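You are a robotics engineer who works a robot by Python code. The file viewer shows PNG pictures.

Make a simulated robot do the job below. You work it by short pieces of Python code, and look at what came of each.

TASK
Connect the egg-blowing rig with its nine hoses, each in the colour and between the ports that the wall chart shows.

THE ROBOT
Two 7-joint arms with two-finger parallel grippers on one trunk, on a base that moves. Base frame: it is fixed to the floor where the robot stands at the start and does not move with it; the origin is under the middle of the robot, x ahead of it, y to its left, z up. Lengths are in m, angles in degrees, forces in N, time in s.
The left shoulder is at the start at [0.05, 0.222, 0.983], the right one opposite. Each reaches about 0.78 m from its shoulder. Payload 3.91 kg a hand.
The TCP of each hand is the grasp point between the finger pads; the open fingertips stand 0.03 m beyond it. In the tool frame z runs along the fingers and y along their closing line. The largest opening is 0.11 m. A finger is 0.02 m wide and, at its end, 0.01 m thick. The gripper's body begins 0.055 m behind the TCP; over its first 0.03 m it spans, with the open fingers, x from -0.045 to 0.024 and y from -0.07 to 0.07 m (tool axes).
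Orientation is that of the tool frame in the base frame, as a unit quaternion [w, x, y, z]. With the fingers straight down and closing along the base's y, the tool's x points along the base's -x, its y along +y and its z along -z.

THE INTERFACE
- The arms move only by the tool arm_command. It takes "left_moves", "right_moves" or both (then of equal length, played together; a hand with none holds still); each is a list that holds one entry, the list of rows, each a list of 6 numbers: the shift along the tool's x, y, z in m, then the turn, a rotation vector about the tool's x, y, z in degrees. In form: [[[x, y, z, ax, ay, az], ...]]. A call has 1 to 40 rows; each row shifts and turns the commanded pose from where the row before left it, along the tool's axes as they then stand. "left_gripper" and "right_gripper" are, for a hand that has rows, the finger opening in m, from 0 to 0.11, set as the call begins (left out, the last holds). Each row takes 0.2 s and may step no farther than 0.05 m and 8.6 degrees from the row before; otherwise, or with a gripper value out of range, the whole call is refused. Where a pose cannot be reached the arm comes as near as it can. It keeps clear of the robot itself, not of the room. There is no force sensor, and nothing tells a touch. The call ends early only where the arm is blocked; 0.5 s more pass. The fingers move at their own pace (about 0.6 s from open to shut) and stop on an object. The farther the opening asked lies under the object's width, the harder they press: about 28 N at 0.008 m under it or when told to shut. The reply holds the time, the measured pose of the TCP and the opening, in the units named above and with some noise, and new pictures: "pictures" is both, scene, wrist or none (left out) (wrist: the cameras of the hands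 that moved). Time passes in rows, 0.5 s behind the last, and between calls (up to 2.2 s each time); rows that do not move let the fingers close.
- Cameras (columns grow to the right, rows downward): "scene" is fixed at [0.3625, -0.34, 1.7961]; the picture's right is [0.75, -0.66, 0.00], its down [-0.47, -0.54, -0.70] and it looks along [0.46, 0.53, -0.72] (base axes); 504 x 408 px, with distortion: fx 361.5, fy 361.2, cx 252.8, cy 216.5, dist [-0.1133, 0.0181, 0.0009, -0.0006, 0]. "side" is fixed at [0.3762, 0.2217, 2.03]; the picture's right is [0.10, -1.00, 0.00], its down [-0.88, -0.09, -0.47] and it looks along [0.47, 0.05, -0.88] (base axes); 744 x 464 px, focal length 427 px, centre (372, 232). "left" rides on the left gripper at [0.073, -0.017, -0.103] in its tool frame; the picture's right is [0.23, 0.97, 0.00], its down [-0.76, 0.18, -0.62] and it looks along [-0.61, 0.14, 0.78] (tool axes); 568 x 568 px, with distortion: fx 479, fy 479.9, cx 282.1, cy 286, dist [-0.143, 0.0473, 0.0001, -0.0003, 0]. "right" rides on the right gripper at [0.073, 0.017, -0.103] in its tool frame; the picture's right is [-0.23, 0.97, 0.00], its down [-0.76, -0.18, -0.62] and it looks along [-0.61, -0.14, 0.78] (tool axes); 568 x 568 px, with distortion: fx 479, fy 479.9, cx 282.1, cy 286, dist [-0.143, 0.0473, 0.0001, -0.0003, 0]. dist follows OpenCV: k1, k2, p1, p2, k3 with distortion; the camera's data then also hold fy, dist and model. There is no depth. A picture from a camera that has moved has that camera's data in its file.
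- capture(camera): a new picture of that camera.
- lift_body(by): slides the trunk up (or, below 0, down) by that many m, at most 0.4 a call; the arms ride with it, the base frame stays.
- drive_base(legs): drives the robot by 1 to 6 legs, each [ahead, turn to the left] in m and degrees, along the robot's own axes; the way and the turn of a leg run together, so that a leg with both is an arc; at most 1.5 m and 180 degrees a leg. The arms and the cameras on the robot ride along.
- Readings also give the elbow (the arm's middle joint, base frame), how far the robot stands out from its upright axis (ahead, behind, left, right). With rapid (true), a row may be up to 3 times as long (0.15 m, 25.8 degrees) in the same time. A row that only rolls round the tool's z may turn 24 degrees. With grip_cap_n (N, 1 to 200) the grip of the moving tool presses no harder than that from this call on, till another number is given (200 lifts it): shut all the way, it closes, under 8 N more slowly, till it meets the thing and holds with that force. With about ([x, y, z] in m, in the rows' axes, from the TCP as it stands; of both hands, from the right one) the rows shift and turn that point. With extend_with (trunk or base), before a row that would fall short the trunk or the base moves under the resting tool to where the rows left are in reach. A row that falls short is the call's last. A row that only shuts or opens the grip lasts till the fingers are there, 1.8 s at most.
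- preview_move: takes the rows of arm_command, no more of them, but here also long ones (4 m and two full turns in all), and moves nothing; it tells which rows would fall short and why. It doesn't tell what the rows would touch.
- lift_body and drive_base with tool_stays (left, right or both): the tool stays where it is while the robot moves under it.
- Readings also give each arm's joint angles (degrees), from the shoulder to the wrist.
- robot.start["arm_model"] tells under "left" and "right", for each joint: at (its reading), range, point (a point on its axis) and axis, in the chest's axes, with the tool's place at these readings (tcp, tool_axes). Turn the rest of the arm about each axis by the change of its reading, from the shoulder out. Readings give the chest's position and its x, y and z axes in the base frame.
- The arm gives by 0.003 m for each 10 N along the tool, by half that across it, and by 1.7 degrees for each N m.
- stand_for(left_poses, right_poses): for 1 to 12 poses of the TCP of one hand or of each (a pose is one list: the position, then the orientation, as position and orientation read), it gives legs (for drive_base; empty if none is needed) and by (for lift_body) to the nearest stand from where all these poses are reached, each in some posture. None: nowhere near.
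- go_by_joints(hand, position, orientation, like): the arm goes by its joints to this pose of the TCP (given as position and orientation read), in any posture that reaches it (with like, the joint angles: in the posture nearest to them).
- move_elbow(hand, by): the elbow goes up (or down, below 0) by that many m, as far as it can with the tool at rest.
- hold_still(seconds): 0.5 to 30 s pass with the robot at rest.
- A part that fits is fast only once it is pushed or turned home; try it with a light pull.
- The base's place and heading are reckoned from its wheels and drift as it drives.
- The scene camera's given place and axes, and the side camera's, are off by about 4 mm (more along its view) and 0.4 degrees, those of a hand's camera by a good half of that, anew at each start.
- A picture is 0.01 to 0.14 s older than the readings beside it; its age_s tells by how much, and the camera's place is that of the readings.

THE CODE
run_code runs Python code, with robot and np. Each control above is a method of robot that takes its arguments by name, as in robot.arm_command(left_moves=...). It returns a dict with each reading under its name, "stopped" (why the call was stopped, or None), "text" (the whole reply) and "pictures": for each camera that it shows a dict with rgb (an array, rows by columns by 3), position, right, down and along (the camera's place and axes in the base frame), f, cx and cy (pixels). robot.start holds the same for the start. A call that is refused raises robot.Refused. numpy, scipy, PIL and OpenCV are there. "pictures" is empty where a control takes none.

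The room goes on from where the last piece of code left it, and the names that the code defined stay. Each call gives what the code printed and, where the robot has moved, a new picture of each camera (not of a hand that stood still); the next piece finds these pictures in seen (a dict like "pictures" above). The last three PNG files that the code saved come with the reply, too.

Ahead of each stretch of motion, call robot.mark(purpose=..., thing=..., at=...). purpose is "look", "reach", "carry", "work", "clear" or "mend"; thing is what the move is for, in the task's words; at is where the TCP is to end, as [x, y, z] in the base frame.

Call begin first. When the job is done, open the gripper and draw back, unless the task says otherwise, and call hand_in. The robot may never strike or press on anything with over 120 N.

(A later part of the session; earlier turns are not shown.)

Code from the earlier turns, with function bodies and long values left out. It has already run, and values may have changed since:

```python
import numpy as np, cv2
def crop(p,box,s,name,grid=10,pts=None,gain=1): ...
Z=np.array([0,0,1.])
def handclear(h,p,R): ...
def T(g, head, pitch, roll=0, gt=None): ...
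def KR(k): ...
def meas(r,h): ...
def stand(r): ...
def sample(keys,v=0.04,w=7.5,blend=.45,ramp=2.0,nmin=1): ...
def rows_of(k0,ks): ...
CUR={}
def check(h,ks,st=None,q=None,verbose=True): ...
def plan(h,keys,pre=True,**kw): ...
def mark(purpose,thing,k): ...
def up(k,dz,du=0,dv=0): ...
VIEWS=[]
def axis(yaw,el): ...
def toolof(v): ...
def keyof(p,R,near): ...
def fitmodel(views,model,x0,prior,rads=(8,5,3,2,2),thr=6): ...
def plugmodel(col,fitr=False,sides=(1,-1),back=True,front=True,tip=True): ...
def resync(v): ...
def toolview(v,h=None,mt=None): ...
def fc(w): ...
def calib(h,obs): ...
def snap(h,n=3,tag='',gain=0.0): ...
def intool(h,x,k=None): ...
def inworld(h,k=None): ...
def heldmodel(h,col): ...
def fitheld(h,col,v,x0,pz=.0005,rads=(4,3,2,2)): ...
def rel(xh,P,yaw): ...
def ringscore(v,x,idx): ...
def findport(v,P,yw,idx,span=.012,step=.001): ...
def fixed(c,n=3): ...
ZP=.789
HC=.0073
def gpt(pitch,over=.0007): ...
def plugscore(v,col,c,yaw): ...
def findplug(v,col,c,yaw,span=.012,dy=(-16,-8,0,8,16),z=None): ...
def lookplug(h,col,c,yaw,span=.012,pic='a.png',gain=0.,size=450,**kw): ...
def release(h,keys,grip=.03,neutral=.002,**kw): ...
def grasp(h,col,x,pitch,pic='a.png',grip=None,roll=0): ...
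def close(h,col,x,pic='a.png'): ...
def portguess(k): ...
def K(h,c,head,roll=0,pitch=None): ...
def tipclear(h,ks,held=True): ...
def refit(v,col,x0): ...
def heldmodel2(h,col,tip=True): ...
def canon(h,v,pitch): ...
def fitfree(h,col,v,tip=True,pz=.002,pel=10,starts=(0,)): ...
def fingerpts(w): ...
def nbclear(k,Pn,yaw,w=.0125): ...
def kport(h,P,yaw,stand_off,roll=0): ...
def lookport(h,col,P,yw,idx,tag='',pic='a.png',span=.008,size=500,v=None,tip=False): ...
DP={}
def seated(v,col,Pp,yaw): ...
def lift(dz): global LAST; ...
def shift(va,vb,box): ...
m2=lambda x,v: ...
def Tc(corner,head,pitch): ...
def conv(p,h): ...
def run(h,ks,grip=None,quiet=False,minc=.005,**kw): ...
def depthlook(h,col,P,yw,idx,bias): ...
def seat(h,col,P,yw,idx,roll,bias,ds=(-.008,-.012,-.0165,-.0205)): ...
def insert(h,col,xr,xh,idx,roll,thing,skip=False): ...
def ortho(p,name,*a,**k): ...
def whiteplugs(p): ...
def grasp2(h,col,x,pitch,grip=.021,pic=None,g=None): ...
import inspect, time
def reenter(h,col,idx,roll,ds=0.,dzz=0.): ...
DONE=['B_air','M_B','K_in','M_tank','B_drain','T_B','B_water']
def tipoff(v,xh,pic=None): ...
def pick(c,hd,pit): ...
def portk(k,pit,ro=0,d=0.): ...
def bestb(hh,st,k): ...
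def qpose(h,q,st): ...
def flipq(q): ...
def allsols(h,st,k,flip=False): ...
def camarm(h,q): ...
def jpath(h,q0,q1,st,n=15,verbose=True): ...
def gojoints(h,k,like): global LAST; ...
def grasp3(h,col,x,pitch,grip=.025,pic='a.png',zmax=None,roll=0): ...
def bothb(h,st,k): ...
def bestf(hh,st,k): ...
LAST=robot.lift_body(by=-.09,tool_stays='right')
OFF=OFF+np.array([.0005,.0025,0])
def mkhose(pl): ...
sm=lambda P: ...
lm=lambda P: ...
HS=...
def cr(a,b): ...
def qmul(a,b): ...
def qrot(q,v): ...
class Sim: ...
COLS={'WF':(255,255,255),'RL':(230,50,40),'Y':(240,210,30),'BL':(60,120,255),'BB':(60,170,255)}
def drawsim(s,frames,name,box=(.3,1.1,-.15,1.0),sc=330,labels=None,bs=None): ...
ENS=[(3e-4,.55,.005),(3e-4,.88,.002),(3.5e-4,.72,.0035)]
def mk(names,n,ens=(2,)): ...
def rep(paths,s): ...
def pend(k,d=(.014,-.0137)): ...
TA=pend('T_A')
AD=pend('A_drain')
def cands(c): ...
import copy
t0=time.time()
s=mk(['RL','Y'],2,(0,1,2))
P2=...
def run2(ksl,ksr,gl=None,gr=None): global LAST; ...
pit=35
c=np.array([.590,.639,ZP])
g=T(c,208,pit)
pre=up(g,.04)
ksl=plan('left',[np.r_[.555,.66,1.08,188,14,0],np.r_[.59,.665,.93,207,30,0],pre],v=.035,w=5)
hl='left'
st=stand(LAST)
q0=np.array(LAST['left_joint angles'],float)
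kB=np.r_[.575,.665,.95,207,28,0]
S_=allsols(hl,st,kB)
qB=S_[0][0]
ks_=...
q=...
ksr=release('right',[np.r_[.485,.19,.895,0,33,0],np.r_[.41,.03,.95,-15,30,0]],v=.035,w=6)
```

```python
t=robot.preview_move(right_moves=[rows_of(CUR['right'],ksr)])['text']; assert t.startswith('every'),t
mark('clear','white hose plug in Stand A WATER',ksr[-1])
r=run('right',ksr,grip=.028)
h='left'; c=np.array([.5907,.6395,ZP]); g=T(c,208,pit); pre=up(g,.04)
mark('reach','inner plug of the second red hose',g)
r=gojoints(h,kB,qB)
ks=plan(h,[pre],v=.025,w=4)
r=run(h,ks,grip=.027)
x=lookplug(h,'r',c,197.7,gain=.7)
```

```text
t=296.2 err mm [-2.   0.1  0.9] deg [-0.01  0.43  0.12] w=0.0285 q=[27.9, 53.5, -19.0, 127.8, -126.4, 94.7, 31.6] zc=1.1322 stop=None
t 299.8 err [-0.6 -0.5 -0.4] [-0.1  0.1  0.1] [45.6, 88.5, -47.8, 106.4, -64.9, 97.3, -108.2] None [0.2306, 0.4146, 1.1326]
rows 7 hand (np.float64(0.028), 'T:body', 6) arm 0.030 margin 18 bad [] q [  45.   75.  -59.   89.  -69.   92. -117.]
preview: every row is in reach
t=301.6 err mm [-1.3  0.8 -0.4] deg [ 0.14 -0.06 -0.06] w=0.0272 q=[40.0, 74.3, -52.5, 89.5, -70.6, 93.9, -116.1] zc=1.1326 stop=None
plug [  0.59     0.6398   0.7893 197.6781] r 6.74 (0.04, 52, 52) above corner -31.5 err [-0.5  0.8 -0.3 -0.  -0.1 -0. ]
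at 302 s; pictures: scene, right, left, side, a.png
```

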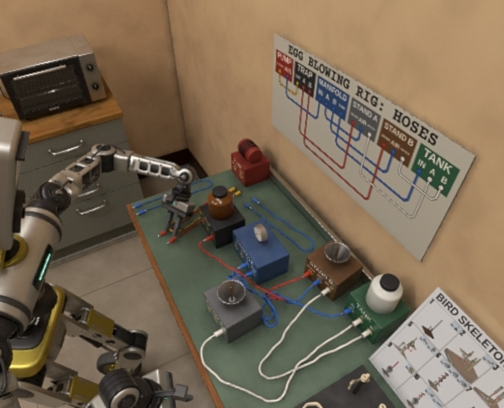

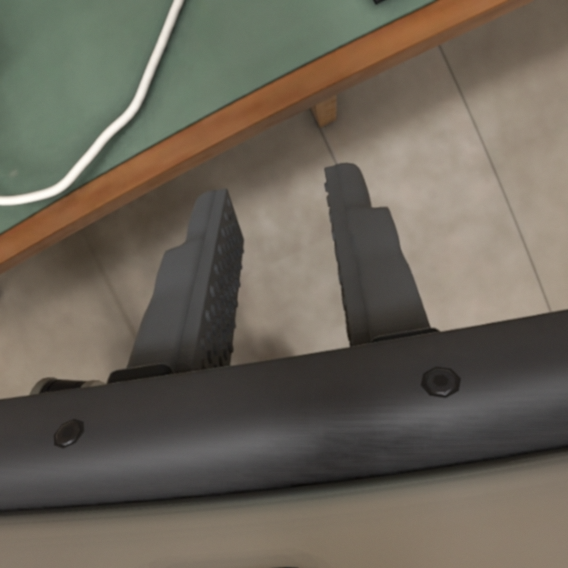

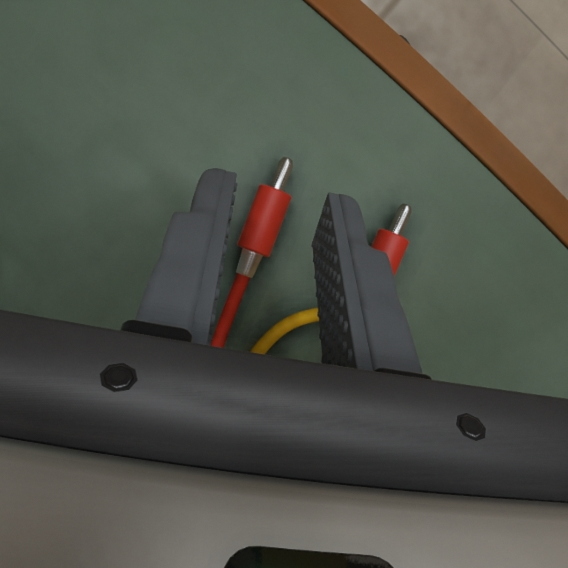

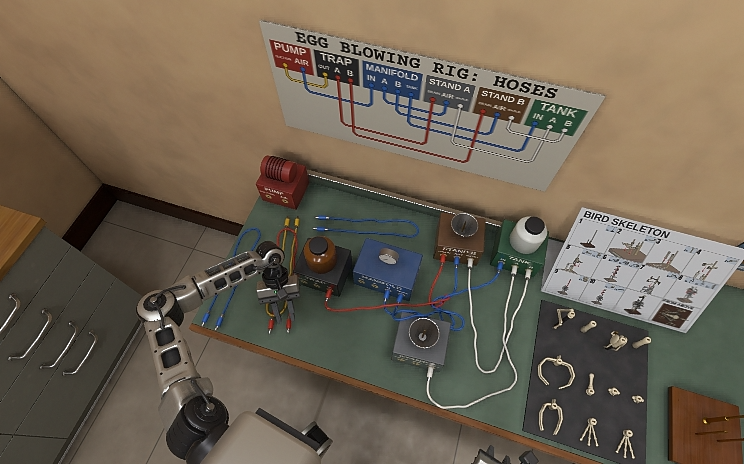

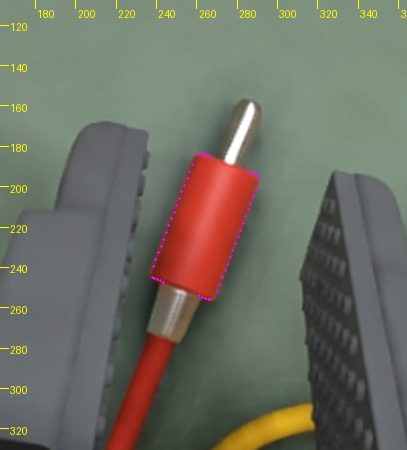

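```python
def grasp3(h,col,x,pitch,grip=.025,pic='a.png',head=None,shift=0.):
    x=np.array(x,float); x[2]=np.clip(x[2],ZP-.001,ZP+.001); hd=x[3] if head is None else head
    g=T(x[:3]+np.cross(Z,axis(hd,0))*shift,hd,pitch); ks=sample([CUR[h],up(g,.012),g],v=.018,w=4,blend=.3); check(h,ks)
    t=robot.preview_move(**{h+'_moves':[rows_of(CUR[h],ks)]})['text']; assert t.startswith('every'),t
    run(h,ks,grip=grip)
    for i in range(2):
        x=lookplug(h,col,x[:3],x[3],span=.004,dy=(0,),pic=pic,z=x[2]); ez=VIEWS[-1]['err'][2]
        hc=x[2]-(CUR[h][:3]+KR(CUR[h])@[-.01,0,.03])[2]
        if ez>.003: print('BLOCKED?'); return x,False
        if hc>.0052 or i: break
        run(h,[up(CUR[h],max(hc-HC,-.004))])
    close(h,col,x,pic); return x,True
x,ok=grasp3(h,'r',x,pit,grip=None,head=207)
```

```text
rows 5 hand (np.float64(0.018), 'T:body', 2) arm 0.025 margin 22 bad [] q [  42.   72.  -61.   85.  -71.   89. -121.]
t=303.1 err mm [-0.9 -1.2  0.6] deg [0.19 0.04 0.06] w=0.0272 q=[37.4, 71.0, -54.1, 85.7, -73.3, 90.9, -119.5] zc=1.1326 stop=None
plug [  0.5906   0.6402   0.7882 197.7136] r 6.78 (0.04, 52, 52) above corner 6.9 err [-0.7 -0.7  0.9  0.1 -0.1 -0.2]
t=303.6 err mm [-0.5 -1.3  0.4] deg [0.19 0.04 0.06] w=0.0124 q=[37.5, 70.9, -54.2, 85.6, -73.4, 90.9, -119.5] zc=1.1326 stop=None
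held (array([-0.0004, -0.0004,  0.028 ]), array([0.8186, 0.009 , 0.5743])) (0.11, 31, 32) [-0.8 -0.9  0.2 -0.5 -0.1]
at 304 s; pictures: scene, left, side, a.png
```

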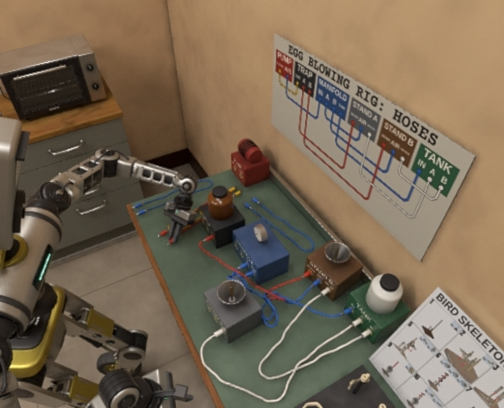

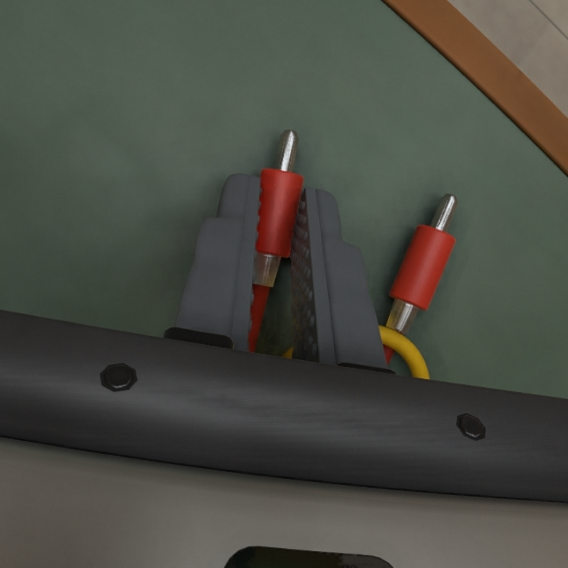

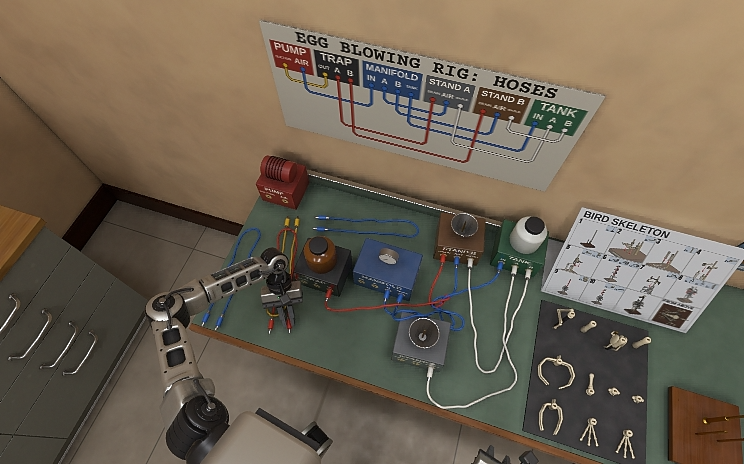

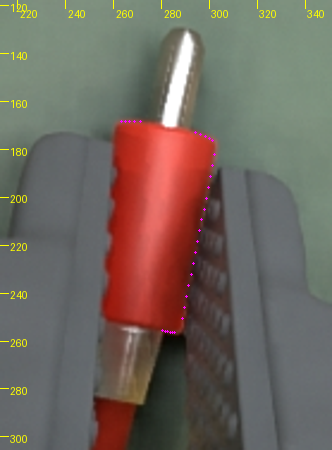

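```python
print(DP)
CUR[h][3]-=360
P,yw=portguess('T_A'); ro=0; kp=kport(h,P,yw,.014,ro)
ks=plan(h,[K(h,[.582,.636,.82],-150),K(h,[.578,.612,.832],-90),K(h,[.625,.592,.832],-28),K(h,[.655,.594,.826],-4),kp],v=.025,w=7); tipclear(h,ks)
t=robot.preview_move(left_moves=[rows_of(CUR[h],list(ks)+[kport(h,P,yw,-.023,ro)])])['text']; assert t.startswith('every'),t
mark('carry','red hose plug to trap A',kp)
r=run(h,ks)
v=snap(h,gain=.7); print(v['err'])
xr,xh=lookport(h,'r',P,yw,[-1,0,1],tip=True); print(tipoff(VIEWS[-1],xh))
```

```text
{}
rows 25 hand (np.float64(0.02), 'T:body', 0) arm 0.027 margin 10 bad [] q [  36.   76.  -60.  126. -149.   72.   84.]
preview: every row is in reach
fingers/plug (0.011, 'T', 24)
t=309.0 err mm [ 0.5  0.7 -0.1] deg [-0.23  0.02  0.19] w=0.0124 q=[31.2, 74.9, -54.5, 125.7, -149.1, 72.7, 82.9] zc=1.133 stop=None
[-0.0003  0.0006 -0.0001  0.1934 -0.021  -0.2455]
  free fit [-0.   0.1  0.3  0.7  5.1] (0.11, 41, 41)
  (plug tilt taken)
port [ 0.7152  0.5946  0.8231 -0.4427] (0.17, 111, 120) plug moved [-0.   0.1  0.3  0.7  5.1] (0.11, 41, 41) tip rel [-15.07   1.14   2.93] yaw/el rel 0.6 5.1 err [-0.1  0.2 -0.1]
(array([-0.09,  2.81]), np.float64(0.04))
at 311 s; pictures: scene, left, side, a.png
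```

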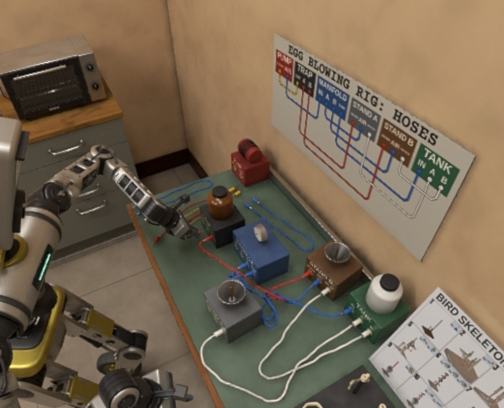

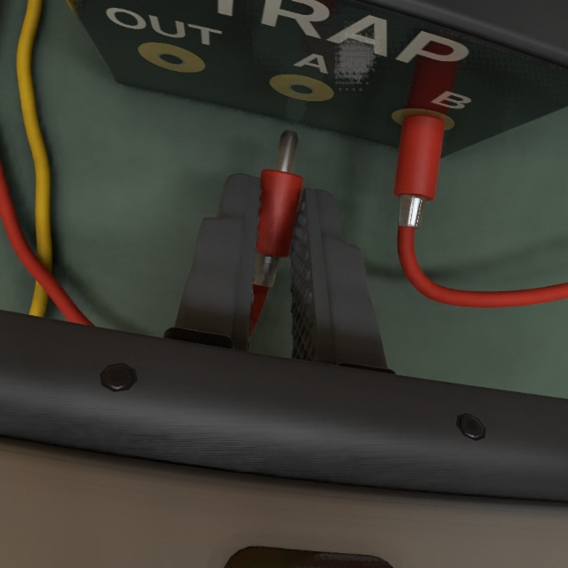

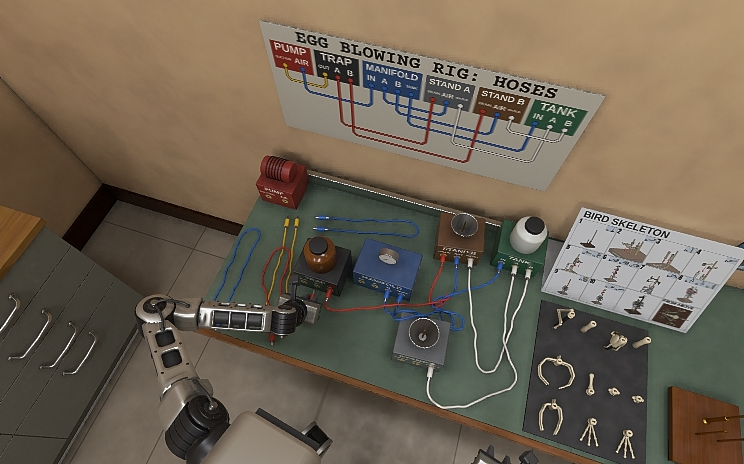

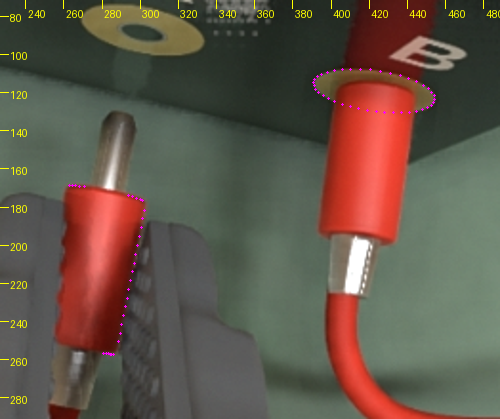

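```python
xr,xh=lookport(h,'r',P,yw,[-1,0,1],pic=None)
assert abs(xh[4])<1.5
ok=insert(h,'r',xr,xh,[-1,0,1],ro,'red hose plug into trap A')
```

```text
port [ 0.7152  0.5946  0.8231 -0.429 ] (0.16, 111, 120) plug moved [-0.3  0.   0.   0.4 -0. ] (0.08, 32, 32) tip rel [-15.2    0.91   0.31] yaw/el rel 0.3 -0.0 err [-0.1  0.2 -0.1]
port [ 0.7144  0.5954  0.8228 -0.5796] (0.3, 91, 120) plug moved [-0.  -0.   0.   0.2 -0. ] (0.09, 32, 32) tip rel [-1.17 -0.76  0.9 ] yaw/el rel 0.3 -0.0 err [ 0.  -0.7 -0.6]
port [ 0.7166  0.5951  0.8227 -0.58  ] (0.36, 81, 120) plug moved [-0.1 -0.   0.  -0.1 -0. ] (0.12, 32, 32) tip rel [2.19 0.25 0.74] yaw/el rel 0.1 -0.0 err [-1.1 -0.3  0.1]
depth 11.04 (coarse 11.0) [0.37 0.73] (0.43, 70, 120) slip -0.2 lag 9.3 err [-6.4  0.2  1.5]
depth 12.74 (coarse 12.8) [0.41 0.86] (0.49, 63, 120) slip -0.3 lag 10.0 err [-8.5  0.6  1.2]
depth 12.80 (coarse 12.8) [0.38 0.94] (0.75, 45, 120) slip -0.3 lag 12.4 err [-11.6   0.4   1. ]
depth 12.79 (coarse 12.8) [0.36 0.92] (0.35, 81, 120) slip -0.2 lag -1.5 err [2.5 0.1 0.9]
HOLDS 12.8 12.79
at 321 s; pictures: scene, left, side, a.png
```

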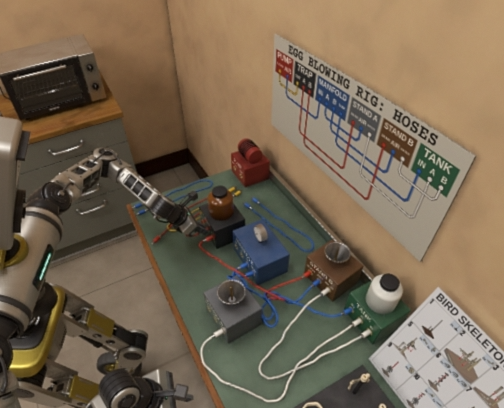

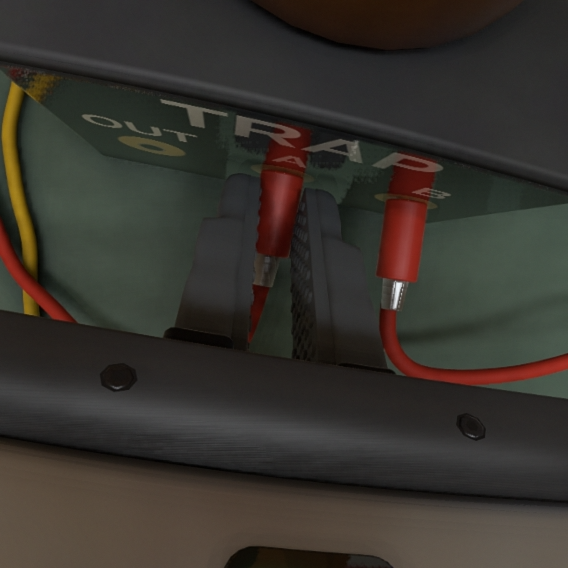

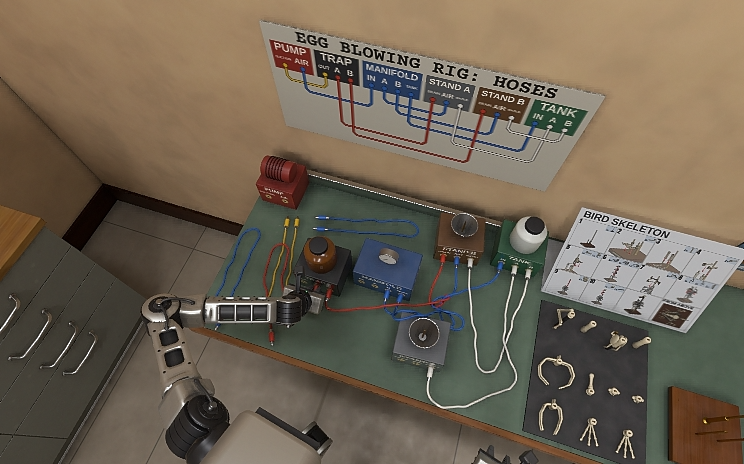

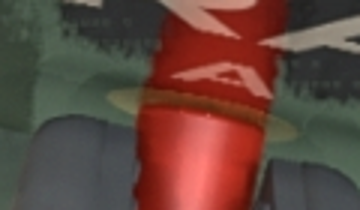

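```python
DONE.append('T_A')
v=VIEWS[-1]; crop(v,(235,140,455,230),5,'a.png',gain=2)
ps=fixed('side'); ortho(ps,'b.png',u0=.42,u1=1.0,v0=.45,v1=.98,s=1500,z=.789)
pc=fixed('scene'); ortho(pc,'c.png',u0=.42,u1=1.0,v0=.45,v1=.98,s=1500,z=.789)
```

```text
at 321 s; pictures: a.png, b.png, c.png
```

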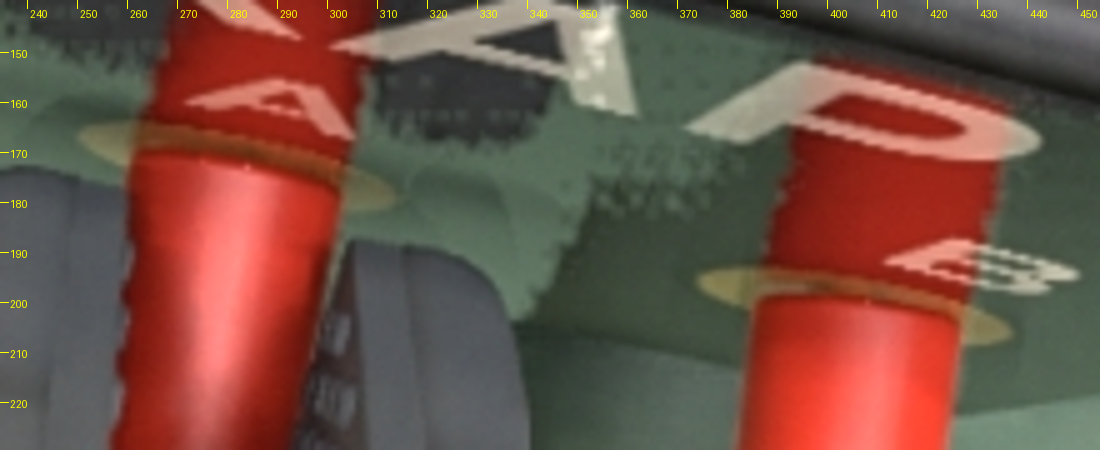

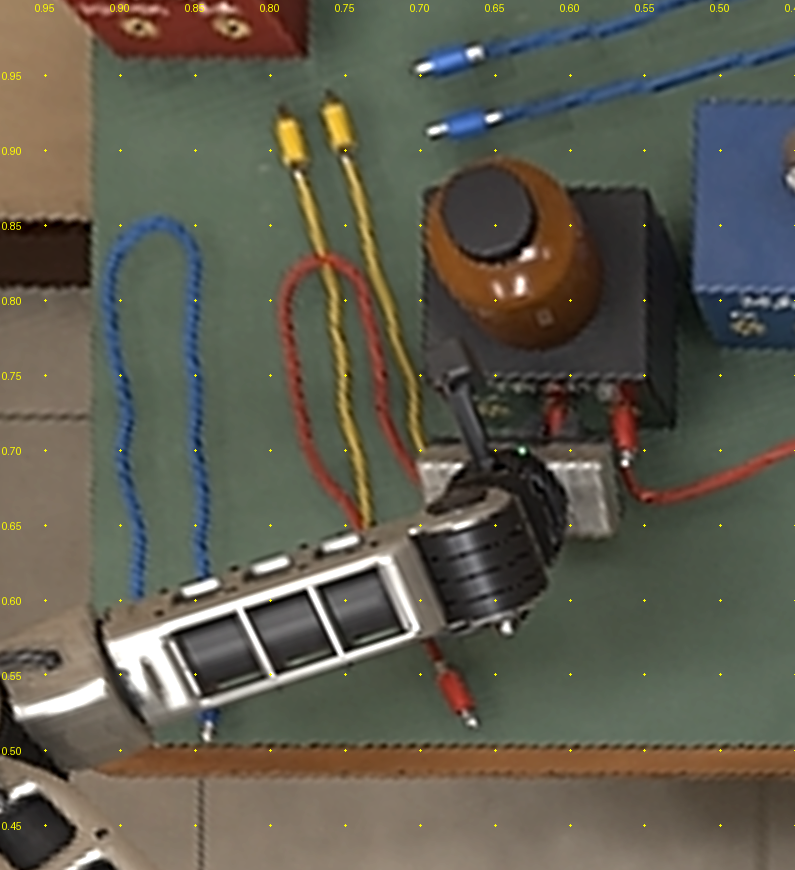

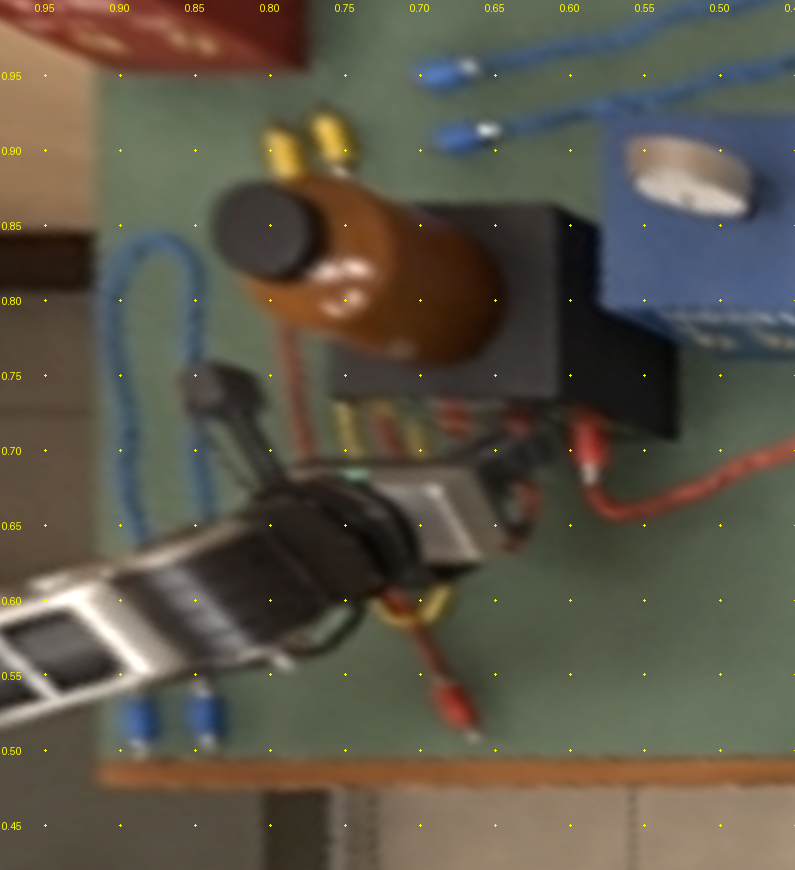

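```python
c=np.array([.538,.678,ZP]); pit=36; g=T(c,-151,pit); pre=up(g,.035)
ks=release(h,[np.r_[.635,.60,.895,-15,35,0],np.r_[.585,.64,.895,-85,35,0],pre],v=.03,w=7.5); tipclear(h,ks[4:],False)
t=robot.preview_move(left_moves=[rows_of(CUR[h],list(ks)+[g])])['text']; assert t.startswith('every'),t
mark('reach','other plug of the red hose',g)
r=run(h,ks,grip=.026)
x=lookplug(h,'r',c,-151,gain=.7)
```

```text
rows 26 hand (np.float64(0.018), 'Tcyl:cam', 0) arm 0.091 margin 10 bad [] q [  38.   88.  -63.  100.  -63.   83. -121.]
fingers/plug (0.031, 'T', 0)
t=326.3 err mm [ 0.4 -1.2 -1.5] deg [ 0.02 -0.2  -0.11] w=0.0263 q=[36.0, 87.7, -59.7, 100.0, -63.2, 83.5, -121.0] zc=1.1318 stop=None
plug [   0.5382    0.6733    0.7886 -151.4708] r 6.74 (0.02, 52, 52) above corner -27.2 err [ 0.1 -1.3 -0.3 -0.1 -0.1  0. ]
at 326 s; pictures: scene, left, side, a.png
```

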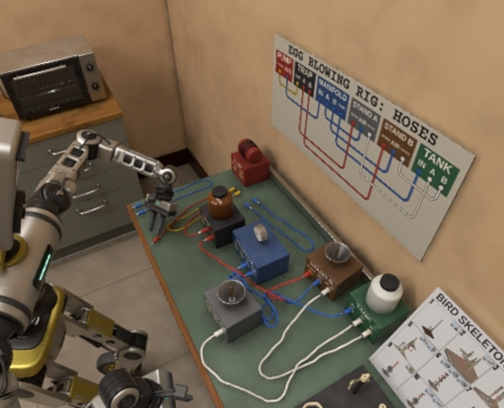

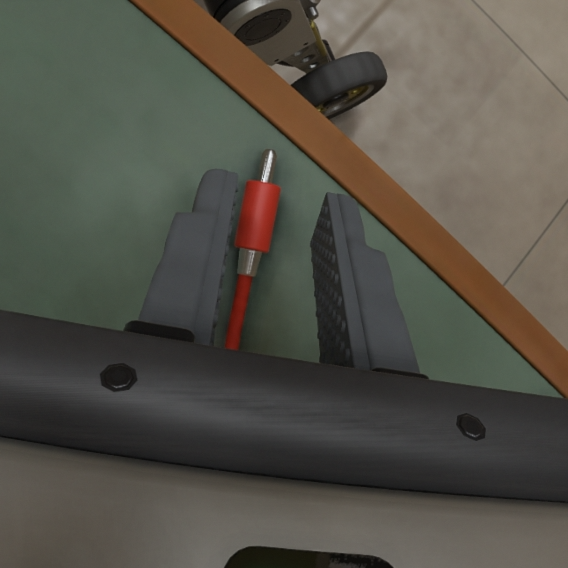

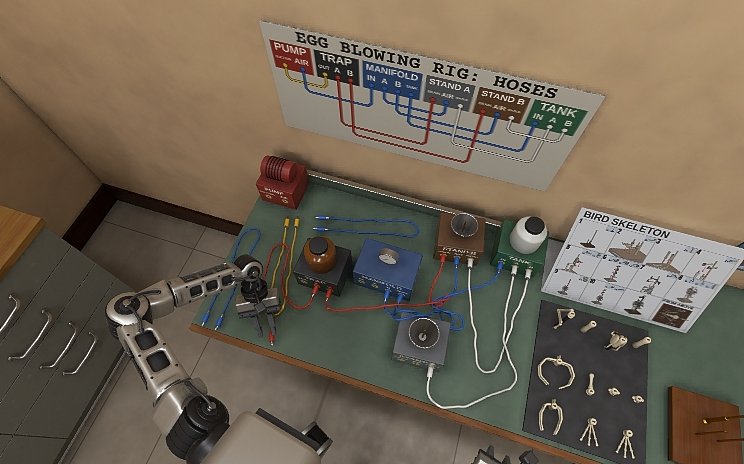

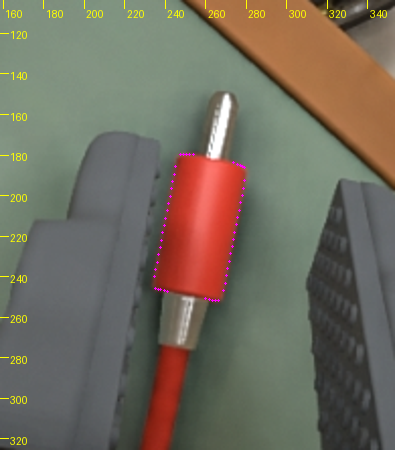

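```python
x,ok=grasp3(h,'r',x,pit,grip=None)
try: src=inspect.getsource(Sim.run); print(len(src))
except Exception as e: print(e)
```

```text
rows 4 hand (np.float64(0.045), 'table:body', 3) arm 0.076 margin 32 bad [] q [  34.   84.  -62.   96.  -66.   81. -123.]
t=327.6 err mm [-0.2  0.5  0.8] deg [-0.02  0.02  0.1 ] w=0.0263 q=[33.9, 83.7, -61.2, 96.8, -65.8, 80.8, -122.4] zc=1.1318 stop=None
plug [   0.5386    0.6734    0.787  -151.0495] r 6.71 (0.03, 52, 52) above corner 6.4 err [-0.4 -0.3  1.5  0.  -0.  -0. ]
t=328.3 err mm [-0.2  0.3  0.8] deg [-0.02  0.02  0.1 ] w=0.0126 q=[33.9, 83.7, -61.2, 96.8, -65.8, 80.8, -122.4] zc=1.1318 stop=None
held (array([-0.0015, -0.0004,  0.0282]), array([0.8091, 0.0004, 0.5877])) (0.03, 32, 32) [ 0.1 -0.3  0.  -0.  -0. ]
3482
at 328 s; pictures: scene, left, side, a.png
```

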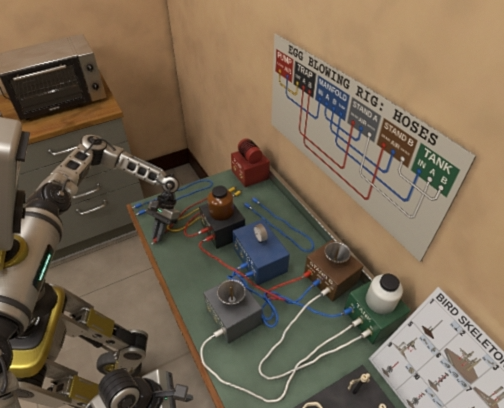

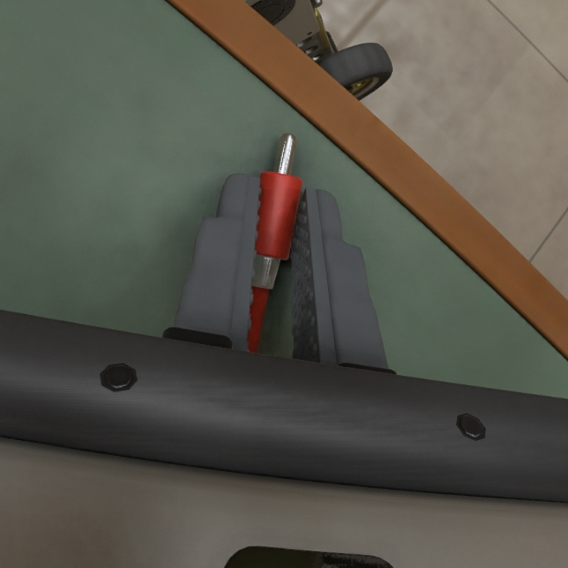

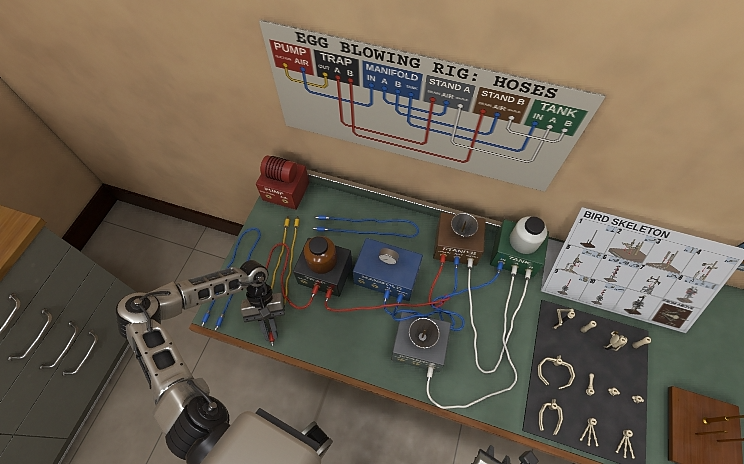

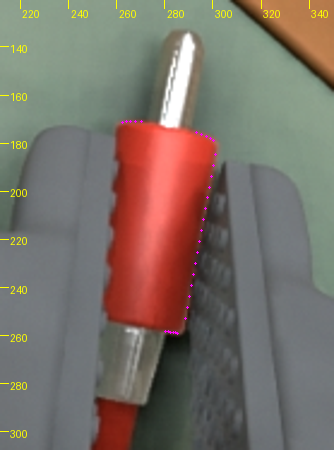

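```python
import textwrap
src=textwrap.dedent(inspect.getsource(Sim.run)).replace("s.v=v; s.x=x+dt*v;","v*=s.free; s.v=v; s.x=x+dt*v;").replace("(1-dt*8);","(1-dt*8)*s.free;")
ns={}; exec(src,globals(),ns); Sim.run=ns['run']; Sim.free=1.
HS['TB']=mkhose([(.729,.553),(.679,.553),(.660,.548),(.655,.528),(.668,.49),(.685,.455),(.715,.38),(.74,.31),(.765,.25),(.78,.21),(.80,.17)]); COLS['TB']=(200,90,90)
def mk(names,n,ens=(2,)):
    E=np.array([ENS[e] for i in range(n) for e in ens]); s=Sim(names,B=len(E),EI=E[:,0],mu=E[:,1],mp=E[:,2]); s.ne=len(ens)
    if 'RL' in names and 'Y' in names:
        r_,y_=names.index('RL'),names.index('Y')
        s.x[2,:,r_]+=.008*np.clip((s.x[0,:,r_]-.66)/.04,0,1); s.x[2,:,y_]+=.009*np.clip((.68-s.x[0,:,y_])/.04,0,1)
    s.free=np.ones((len(names),1),np.float32)
    if 'TB' in names:
        i=names.index('TB'); s.free[i]=0; s.x[2,:,i]=np.interp(-s.x[1,:,i],[-.55,-.45,-.33],[.8235,.833,.85])
    s.run(.3); s.hist=[]; return s
def fork(s,n,sel=None):
    s2=copy.deepcopy(s); ix=np.tile(np.arange(s.B) if sel is None else np.array(sel),n); s2.ne=len(ix)//n; s2.B=len(ix)
    for a in ('x','q','v','w','r0','kb'): setattr(s2,a,getattr(s,a)[:,ix].copy())
    for a in ('mu','m','J'): setattr(s2,a,getattr(s,a)[ix].copy())
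    s2.fix={k:tuple(a[:,ix].copy() for a in f) for k,f in s.fix.items()}; s2.hist=[]; return s2
t0=time.time()
S0=mk(['RL','Y','BL','TB'],1,(0,1)); S0.carry(0,1,[(.582,.636,.82,-150),(.578,.612,.832,-90),(.625,.592,.832,-28)]+TA,3.5,.8); print(np.round(S0.plug(0,0),3))
P2={'low':[(.53,.665,.81,-145),(.525,.58,.815,-100),(.525,.42,.82,-70),(.525,.32,.825,-20)]+AD,
    'high':[(.54,.665,.86,-145),(.55,.58,.90,-100),(.54,.42,.89,-60),(.525,.32,.84,-10)]+AD,
    'inner':[(.545,.665,.82,-135),(.60,.57,.84,-90),(.59,.44,.84,-70),(.53,.33,.83,-20)]+AD}
S1=fork(S0,len(P2)); S1.carry(0,0,rep(list(P2.values()),S1),4,.8); print(np.round(np.c_[S1.plug(1,0)[:,[0,1,3]],S1.plug(1,1)[:,[0,1,3]]],2))
drawsim(S1,[0],'a.png',box=(.3,1.0,.15,1.0),sc=380,labels=rep(list(P2),S1)); print(time.time()-t0)
```

```text
[[   0.558    0.679    0.788 -146.014    0.   ]
 [   0.562    0.675    0.788 -141.459    0.   ]]
[[ 0.78  0.75 27.73  0.8   0.71 28.27]
 [ 0.8   0.76 27.7   0.83  0.73 27.12]
 [ 0.79  0.77 27.42  0.81  0.72 25.94]
 [ 0.86  0.79 37.04  0.89  0.75 21.66]
 [ 0.85  0.77 27.71  0.87  0.74 25.59]
 [ 0.86  0.78 27.2   0.87  0.74 27.46]]
20.176610231399536
at 328 s; pictures: a.png
```

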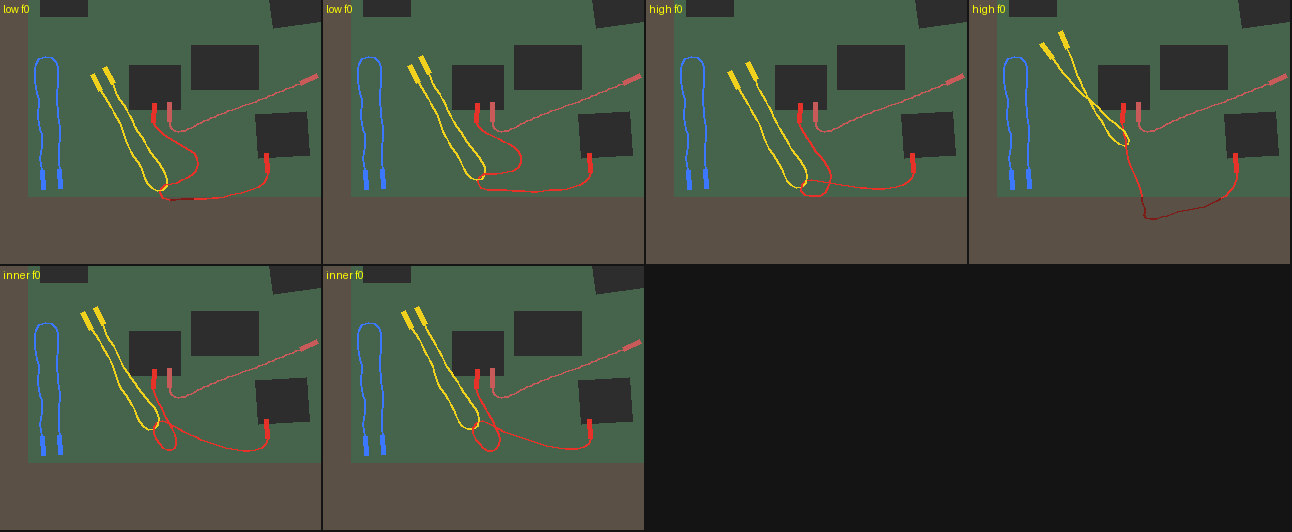

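```python
P,yw=portguess('A_drain'); P=P+[0,-.0012,0]; ro=0; kp=kport(h,P,yw,.014,ro)
ks=plan(h,[K(h,[.545,.665,.82],-138),K(h,[.597,.57,.842],-92),K(h,[.585,.45,.842],-70),K(h,[.522,.335,.832],-22),K(h,[.528,.298,.826],0),kp],v=.028,w=7); tipclear(h,ks)
t=robot.preview_move(left_moves=[rows_of(CUR[h],list(ks)+[kport(h,P,yw,-.023,ro)])])['text']; assert t.startswith('every'),t
assert min(handclear(h,k[:3]-OFF,KR(k))[0] for k in ks)>.02
mark('carry','red hose plug to Stand A DRAIN',kp)
r=run(h,ks)
v=snap(h,gain=.7); print(v['err'])
xr,xh=lookport(h,'r',P,yw,[0,-1,-2]); print(tipoff(VIEWS[-1],xh))
```

```text
rows 25 hand (np.float64(0.05), 'table:body', 0) arm 0.082 margin 5 bad [] q [  82.    8. -108.  103. -130.   97.  130.]
preview: every row is in reach
fingers/plug (0.015, 'A', 24)
t=333.9 err mm [ 0.8 -0.6  1.1] deg [0.18 0.02 0.17] w=0.0126 q=[57.0, 10.3, -82.6, 103.2, -155.8, 112.3, 108.3] zc=1.1332 stop=None
[ 0.0006 -0.0004  0.0004  0.0769 -0.0133  0.2006]
port [0.5816 0.2956 0.8228 3.5544] (0.21, 106, 120) plug moved [-0.4  0.  -0.  -0.3  0. ] (0.06, 32, 32) tip rel [-13.81   0.41   0.96] yaw/el rel -0.8 0.0 err [ 0.2 -0.1  0.1]
(array([-0.31,  2.79]), np.float64(0.06))
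at 336 s; pictures: scene, left, side, a.png
```

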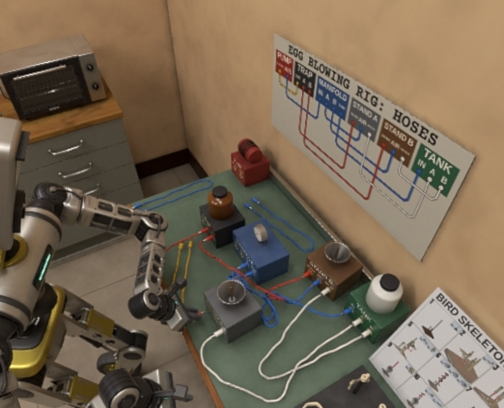

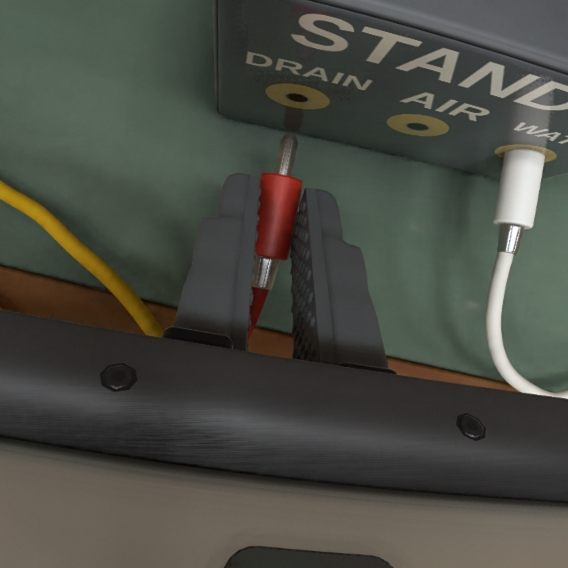

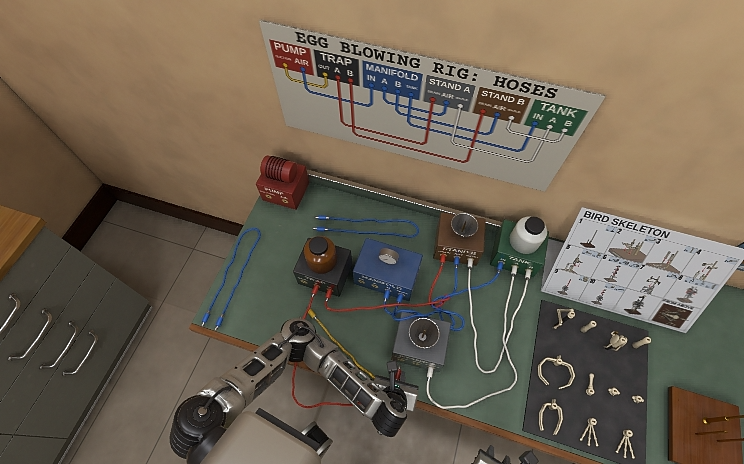

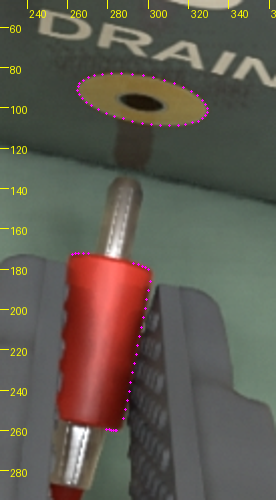

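```python
ps=fixed('side',5); ortho(ps,'a.png',u0=.3,u1=.85,v0=.15,v1=.8,s=1700,z=.789)
pc=fixed('scene',5); ortho(pc,'b.png',u0=.3,u1=.85,v0=.15,v1=.8,s=1700,z=.789)
vr=snap('right'); crop(vr,(0,0,568,400),1.6,'c.png',gain=1.3,grid=40)
```

```text
at 344 s; pictures: a.png, b.png, c.png
```

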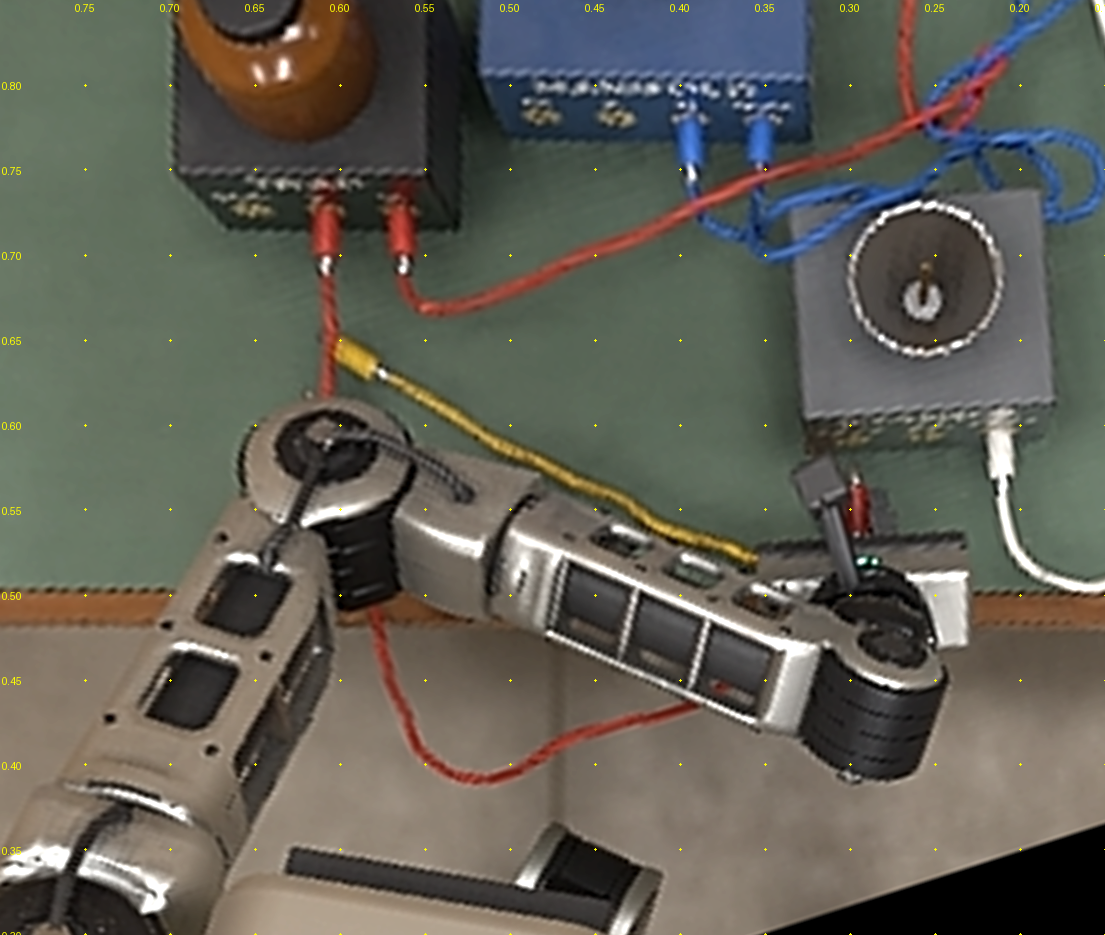

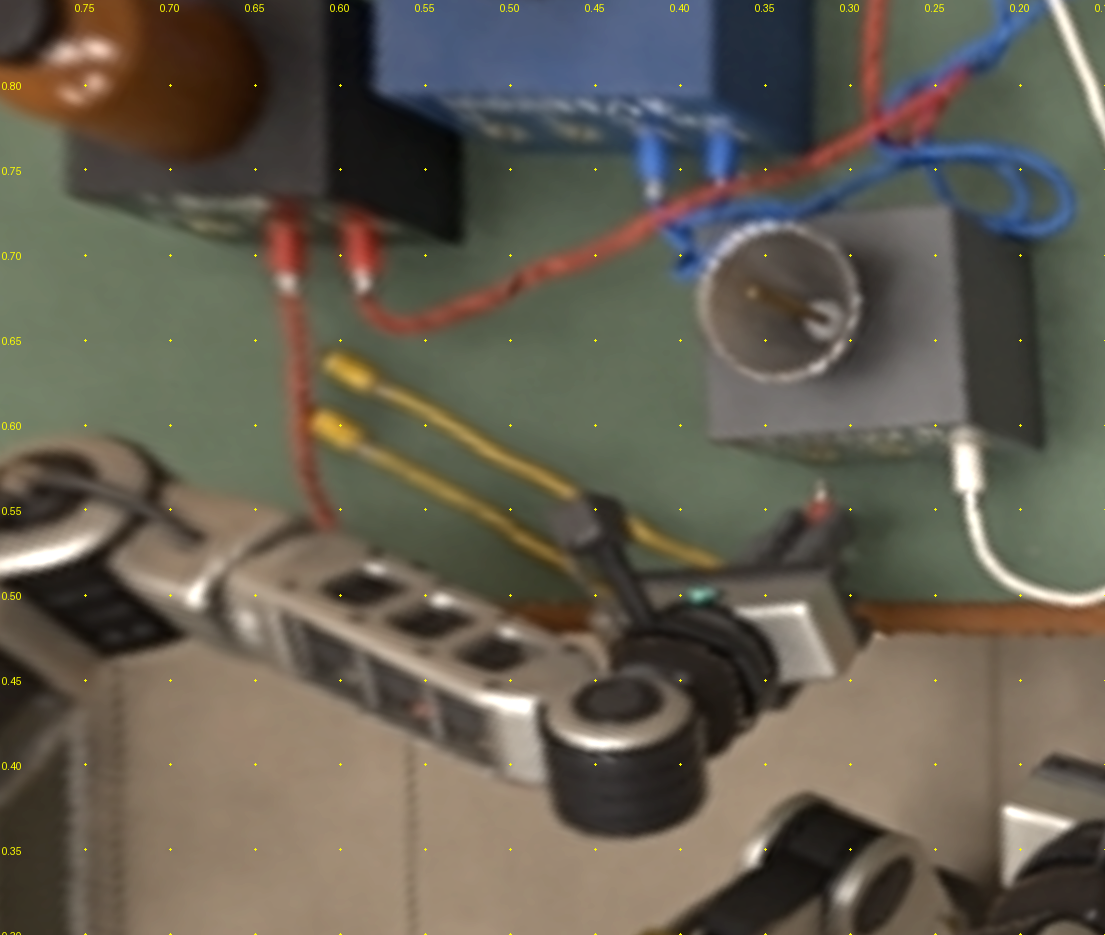

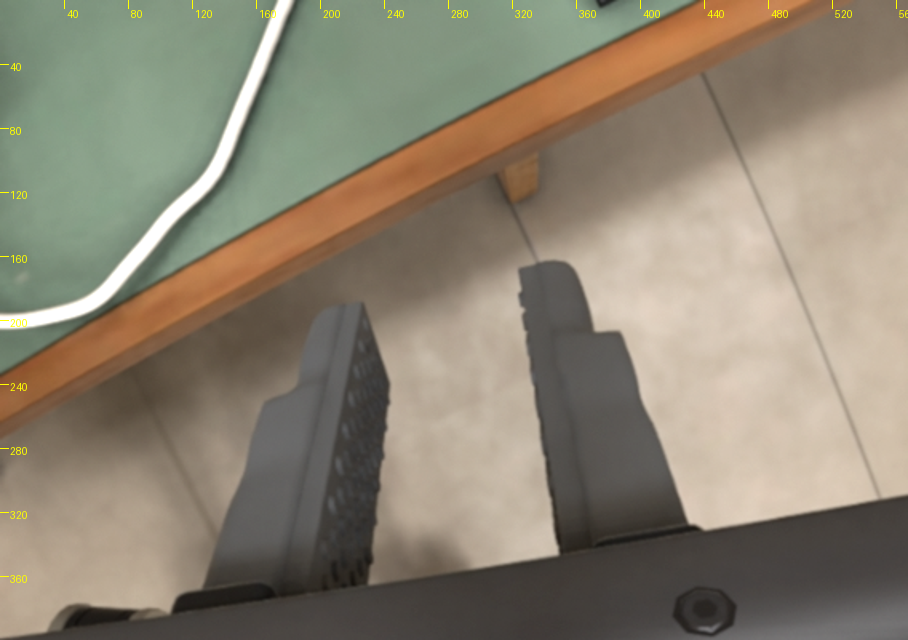

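```python
src2=src.replace("np.minimum(.3*N/(np.sqrt((vr*vr).sum(0))+1e-5),.1)","np.minimum(s.muh*N/(np.sqrt((vr*vr).sum(0))+1e-5),.45)")
assert src2!=src
ns={}; exec(src2,globals(),ns); Sim.run=ns['run']; Sim.muh=1.0
t0=time.time()
S0=mk(['RL','Y','TB'],1,(0,1,2)); S0.carry(0,1,[(.582,.636,.82,-150),(.578,.612,.832,-90),(.625,.592,.832,-28)]+TA,4.5,.8); print(np.round(S0.plug(0,0),3))
S0.carry(0,0,[(.545,.665,.82,-138),(.597,.57,.842,-92),(.585,.45,.842,-70),(.522,.335,.832,-22),(.528,.298,.826,0),AD[0]],5,1.)
print(np.round(np.c_[S0.plug(1,0)[:,[0,1,3]],S0.plug(1,1)[:,[0,1,3]]],2))
drawsim(S0,[0,1],'a.png',box=(.3,1.0,.15,1.0),sc=380); print(time.time()-t0)
```

```text
[[   0.556    0.677    0.788 -146.034    0.   ]
 [   0.56     0.675    0.788 -144.512    0.   ]
 [   0.555    0.674    0.788 -144.896    0.   ]]
[[ 0.84  0.78 24.19  0.89  0.75 21.74]
 [ 0.85  0.79 23.41  0.91  0.75 17.65]
 [ 0.84  0.79 28.1   0.89  0.75 20.7 ]]
20.71862554550171
at 344 s; pictures: a.png
```

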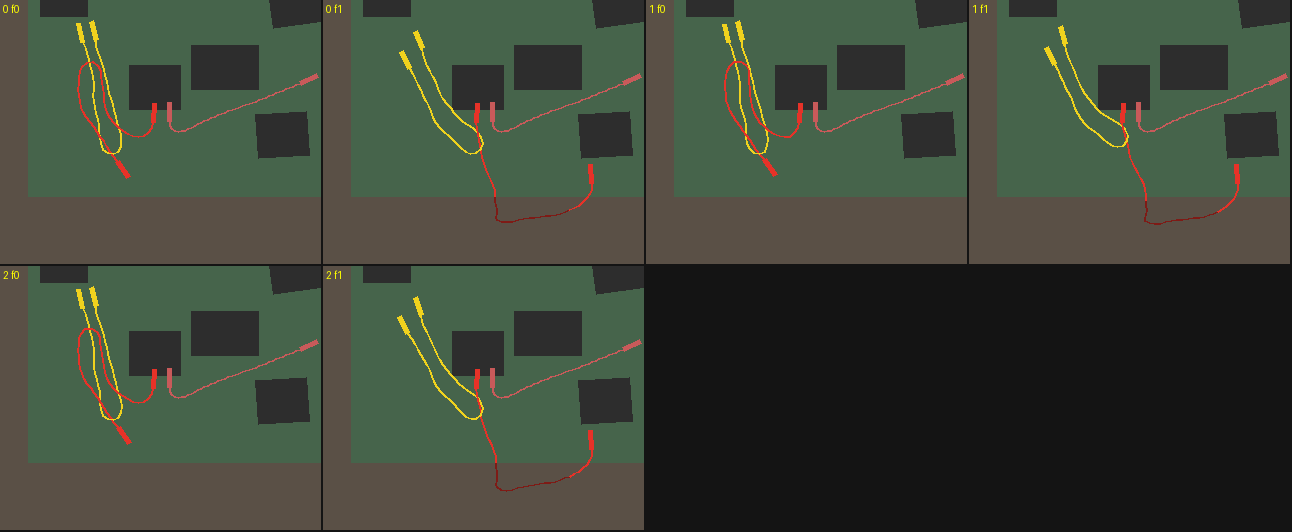

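```python
xr,xh=lookport(h,'r',P,yw,[0,-1,-2],pic=None)
ok=insert(h,'r',xr,xh,[0,-1,-2],ro,'red hose plug into Stand A DRAIN')
```

```text
port [0.5817 0.2956 0.8227 3.6057] (0.19, 106, 120) plug moved [-0.4  0.1 -0.  -0.2  0. ] (0.05, 32, 32) tip rel [-13.83   0.46   1.06] yaw/el rel -0.8 0.0 err [ 0.2 -0.1  0.1]
port [0.5811 0.2963 0.8245 3.7558] (0.23, 105, 120) plug moved [ 0.  0. -0.  0.  0.] (0.05, 32, 32) tip rel [-1.51 -0.73 -1.25] yaw/el rel -0.1 0.0 err [ 0.2 -0.3 -0.8]
port [0.5812 0.2969 0.825  3.1552] (0.56, 77, 120) plug moved [ 0.   0.  -0.   0.1  0. ] (0.05, 32, 32) tip rel [-1.14 -0.54  0.05] yaw/el rel 0.5 0.0 err [ 0.8 -1.  -1.2]
port [0.5833 0.2965 0.8242 3.5931] (0.46, 81, 120) plug moved [ 0.  -0.  -0.   0.1  0. ] (0.05, 32, 32) tip rel [2.48 0.49 1.37] yaw/el rel 0.1 0.0 err [-1.3 -0.1 -0.9]
depth 12.66 (coarse 12.4) [0.47 1.48] (0.38, 71, 120) slip -0.1 lag 7.8 err [-6.8 -0.8 -0.6]
depth 13.18 (coarse 13.2) [0.45 1.35] (0.67, 65, 120) slip -0.1 lag 9.7 err [-6.9 -0.3 -0.1]
depth 13.30 (coarse 13.6) [0.44 1.42] (0.42, 79, 120) slip -0.1 lag -2.0 err [ 2.5  0.8 -0.7]
HOLDS 13.18 13.3
at 352 s; pictures: scene, left, side, a.png
```

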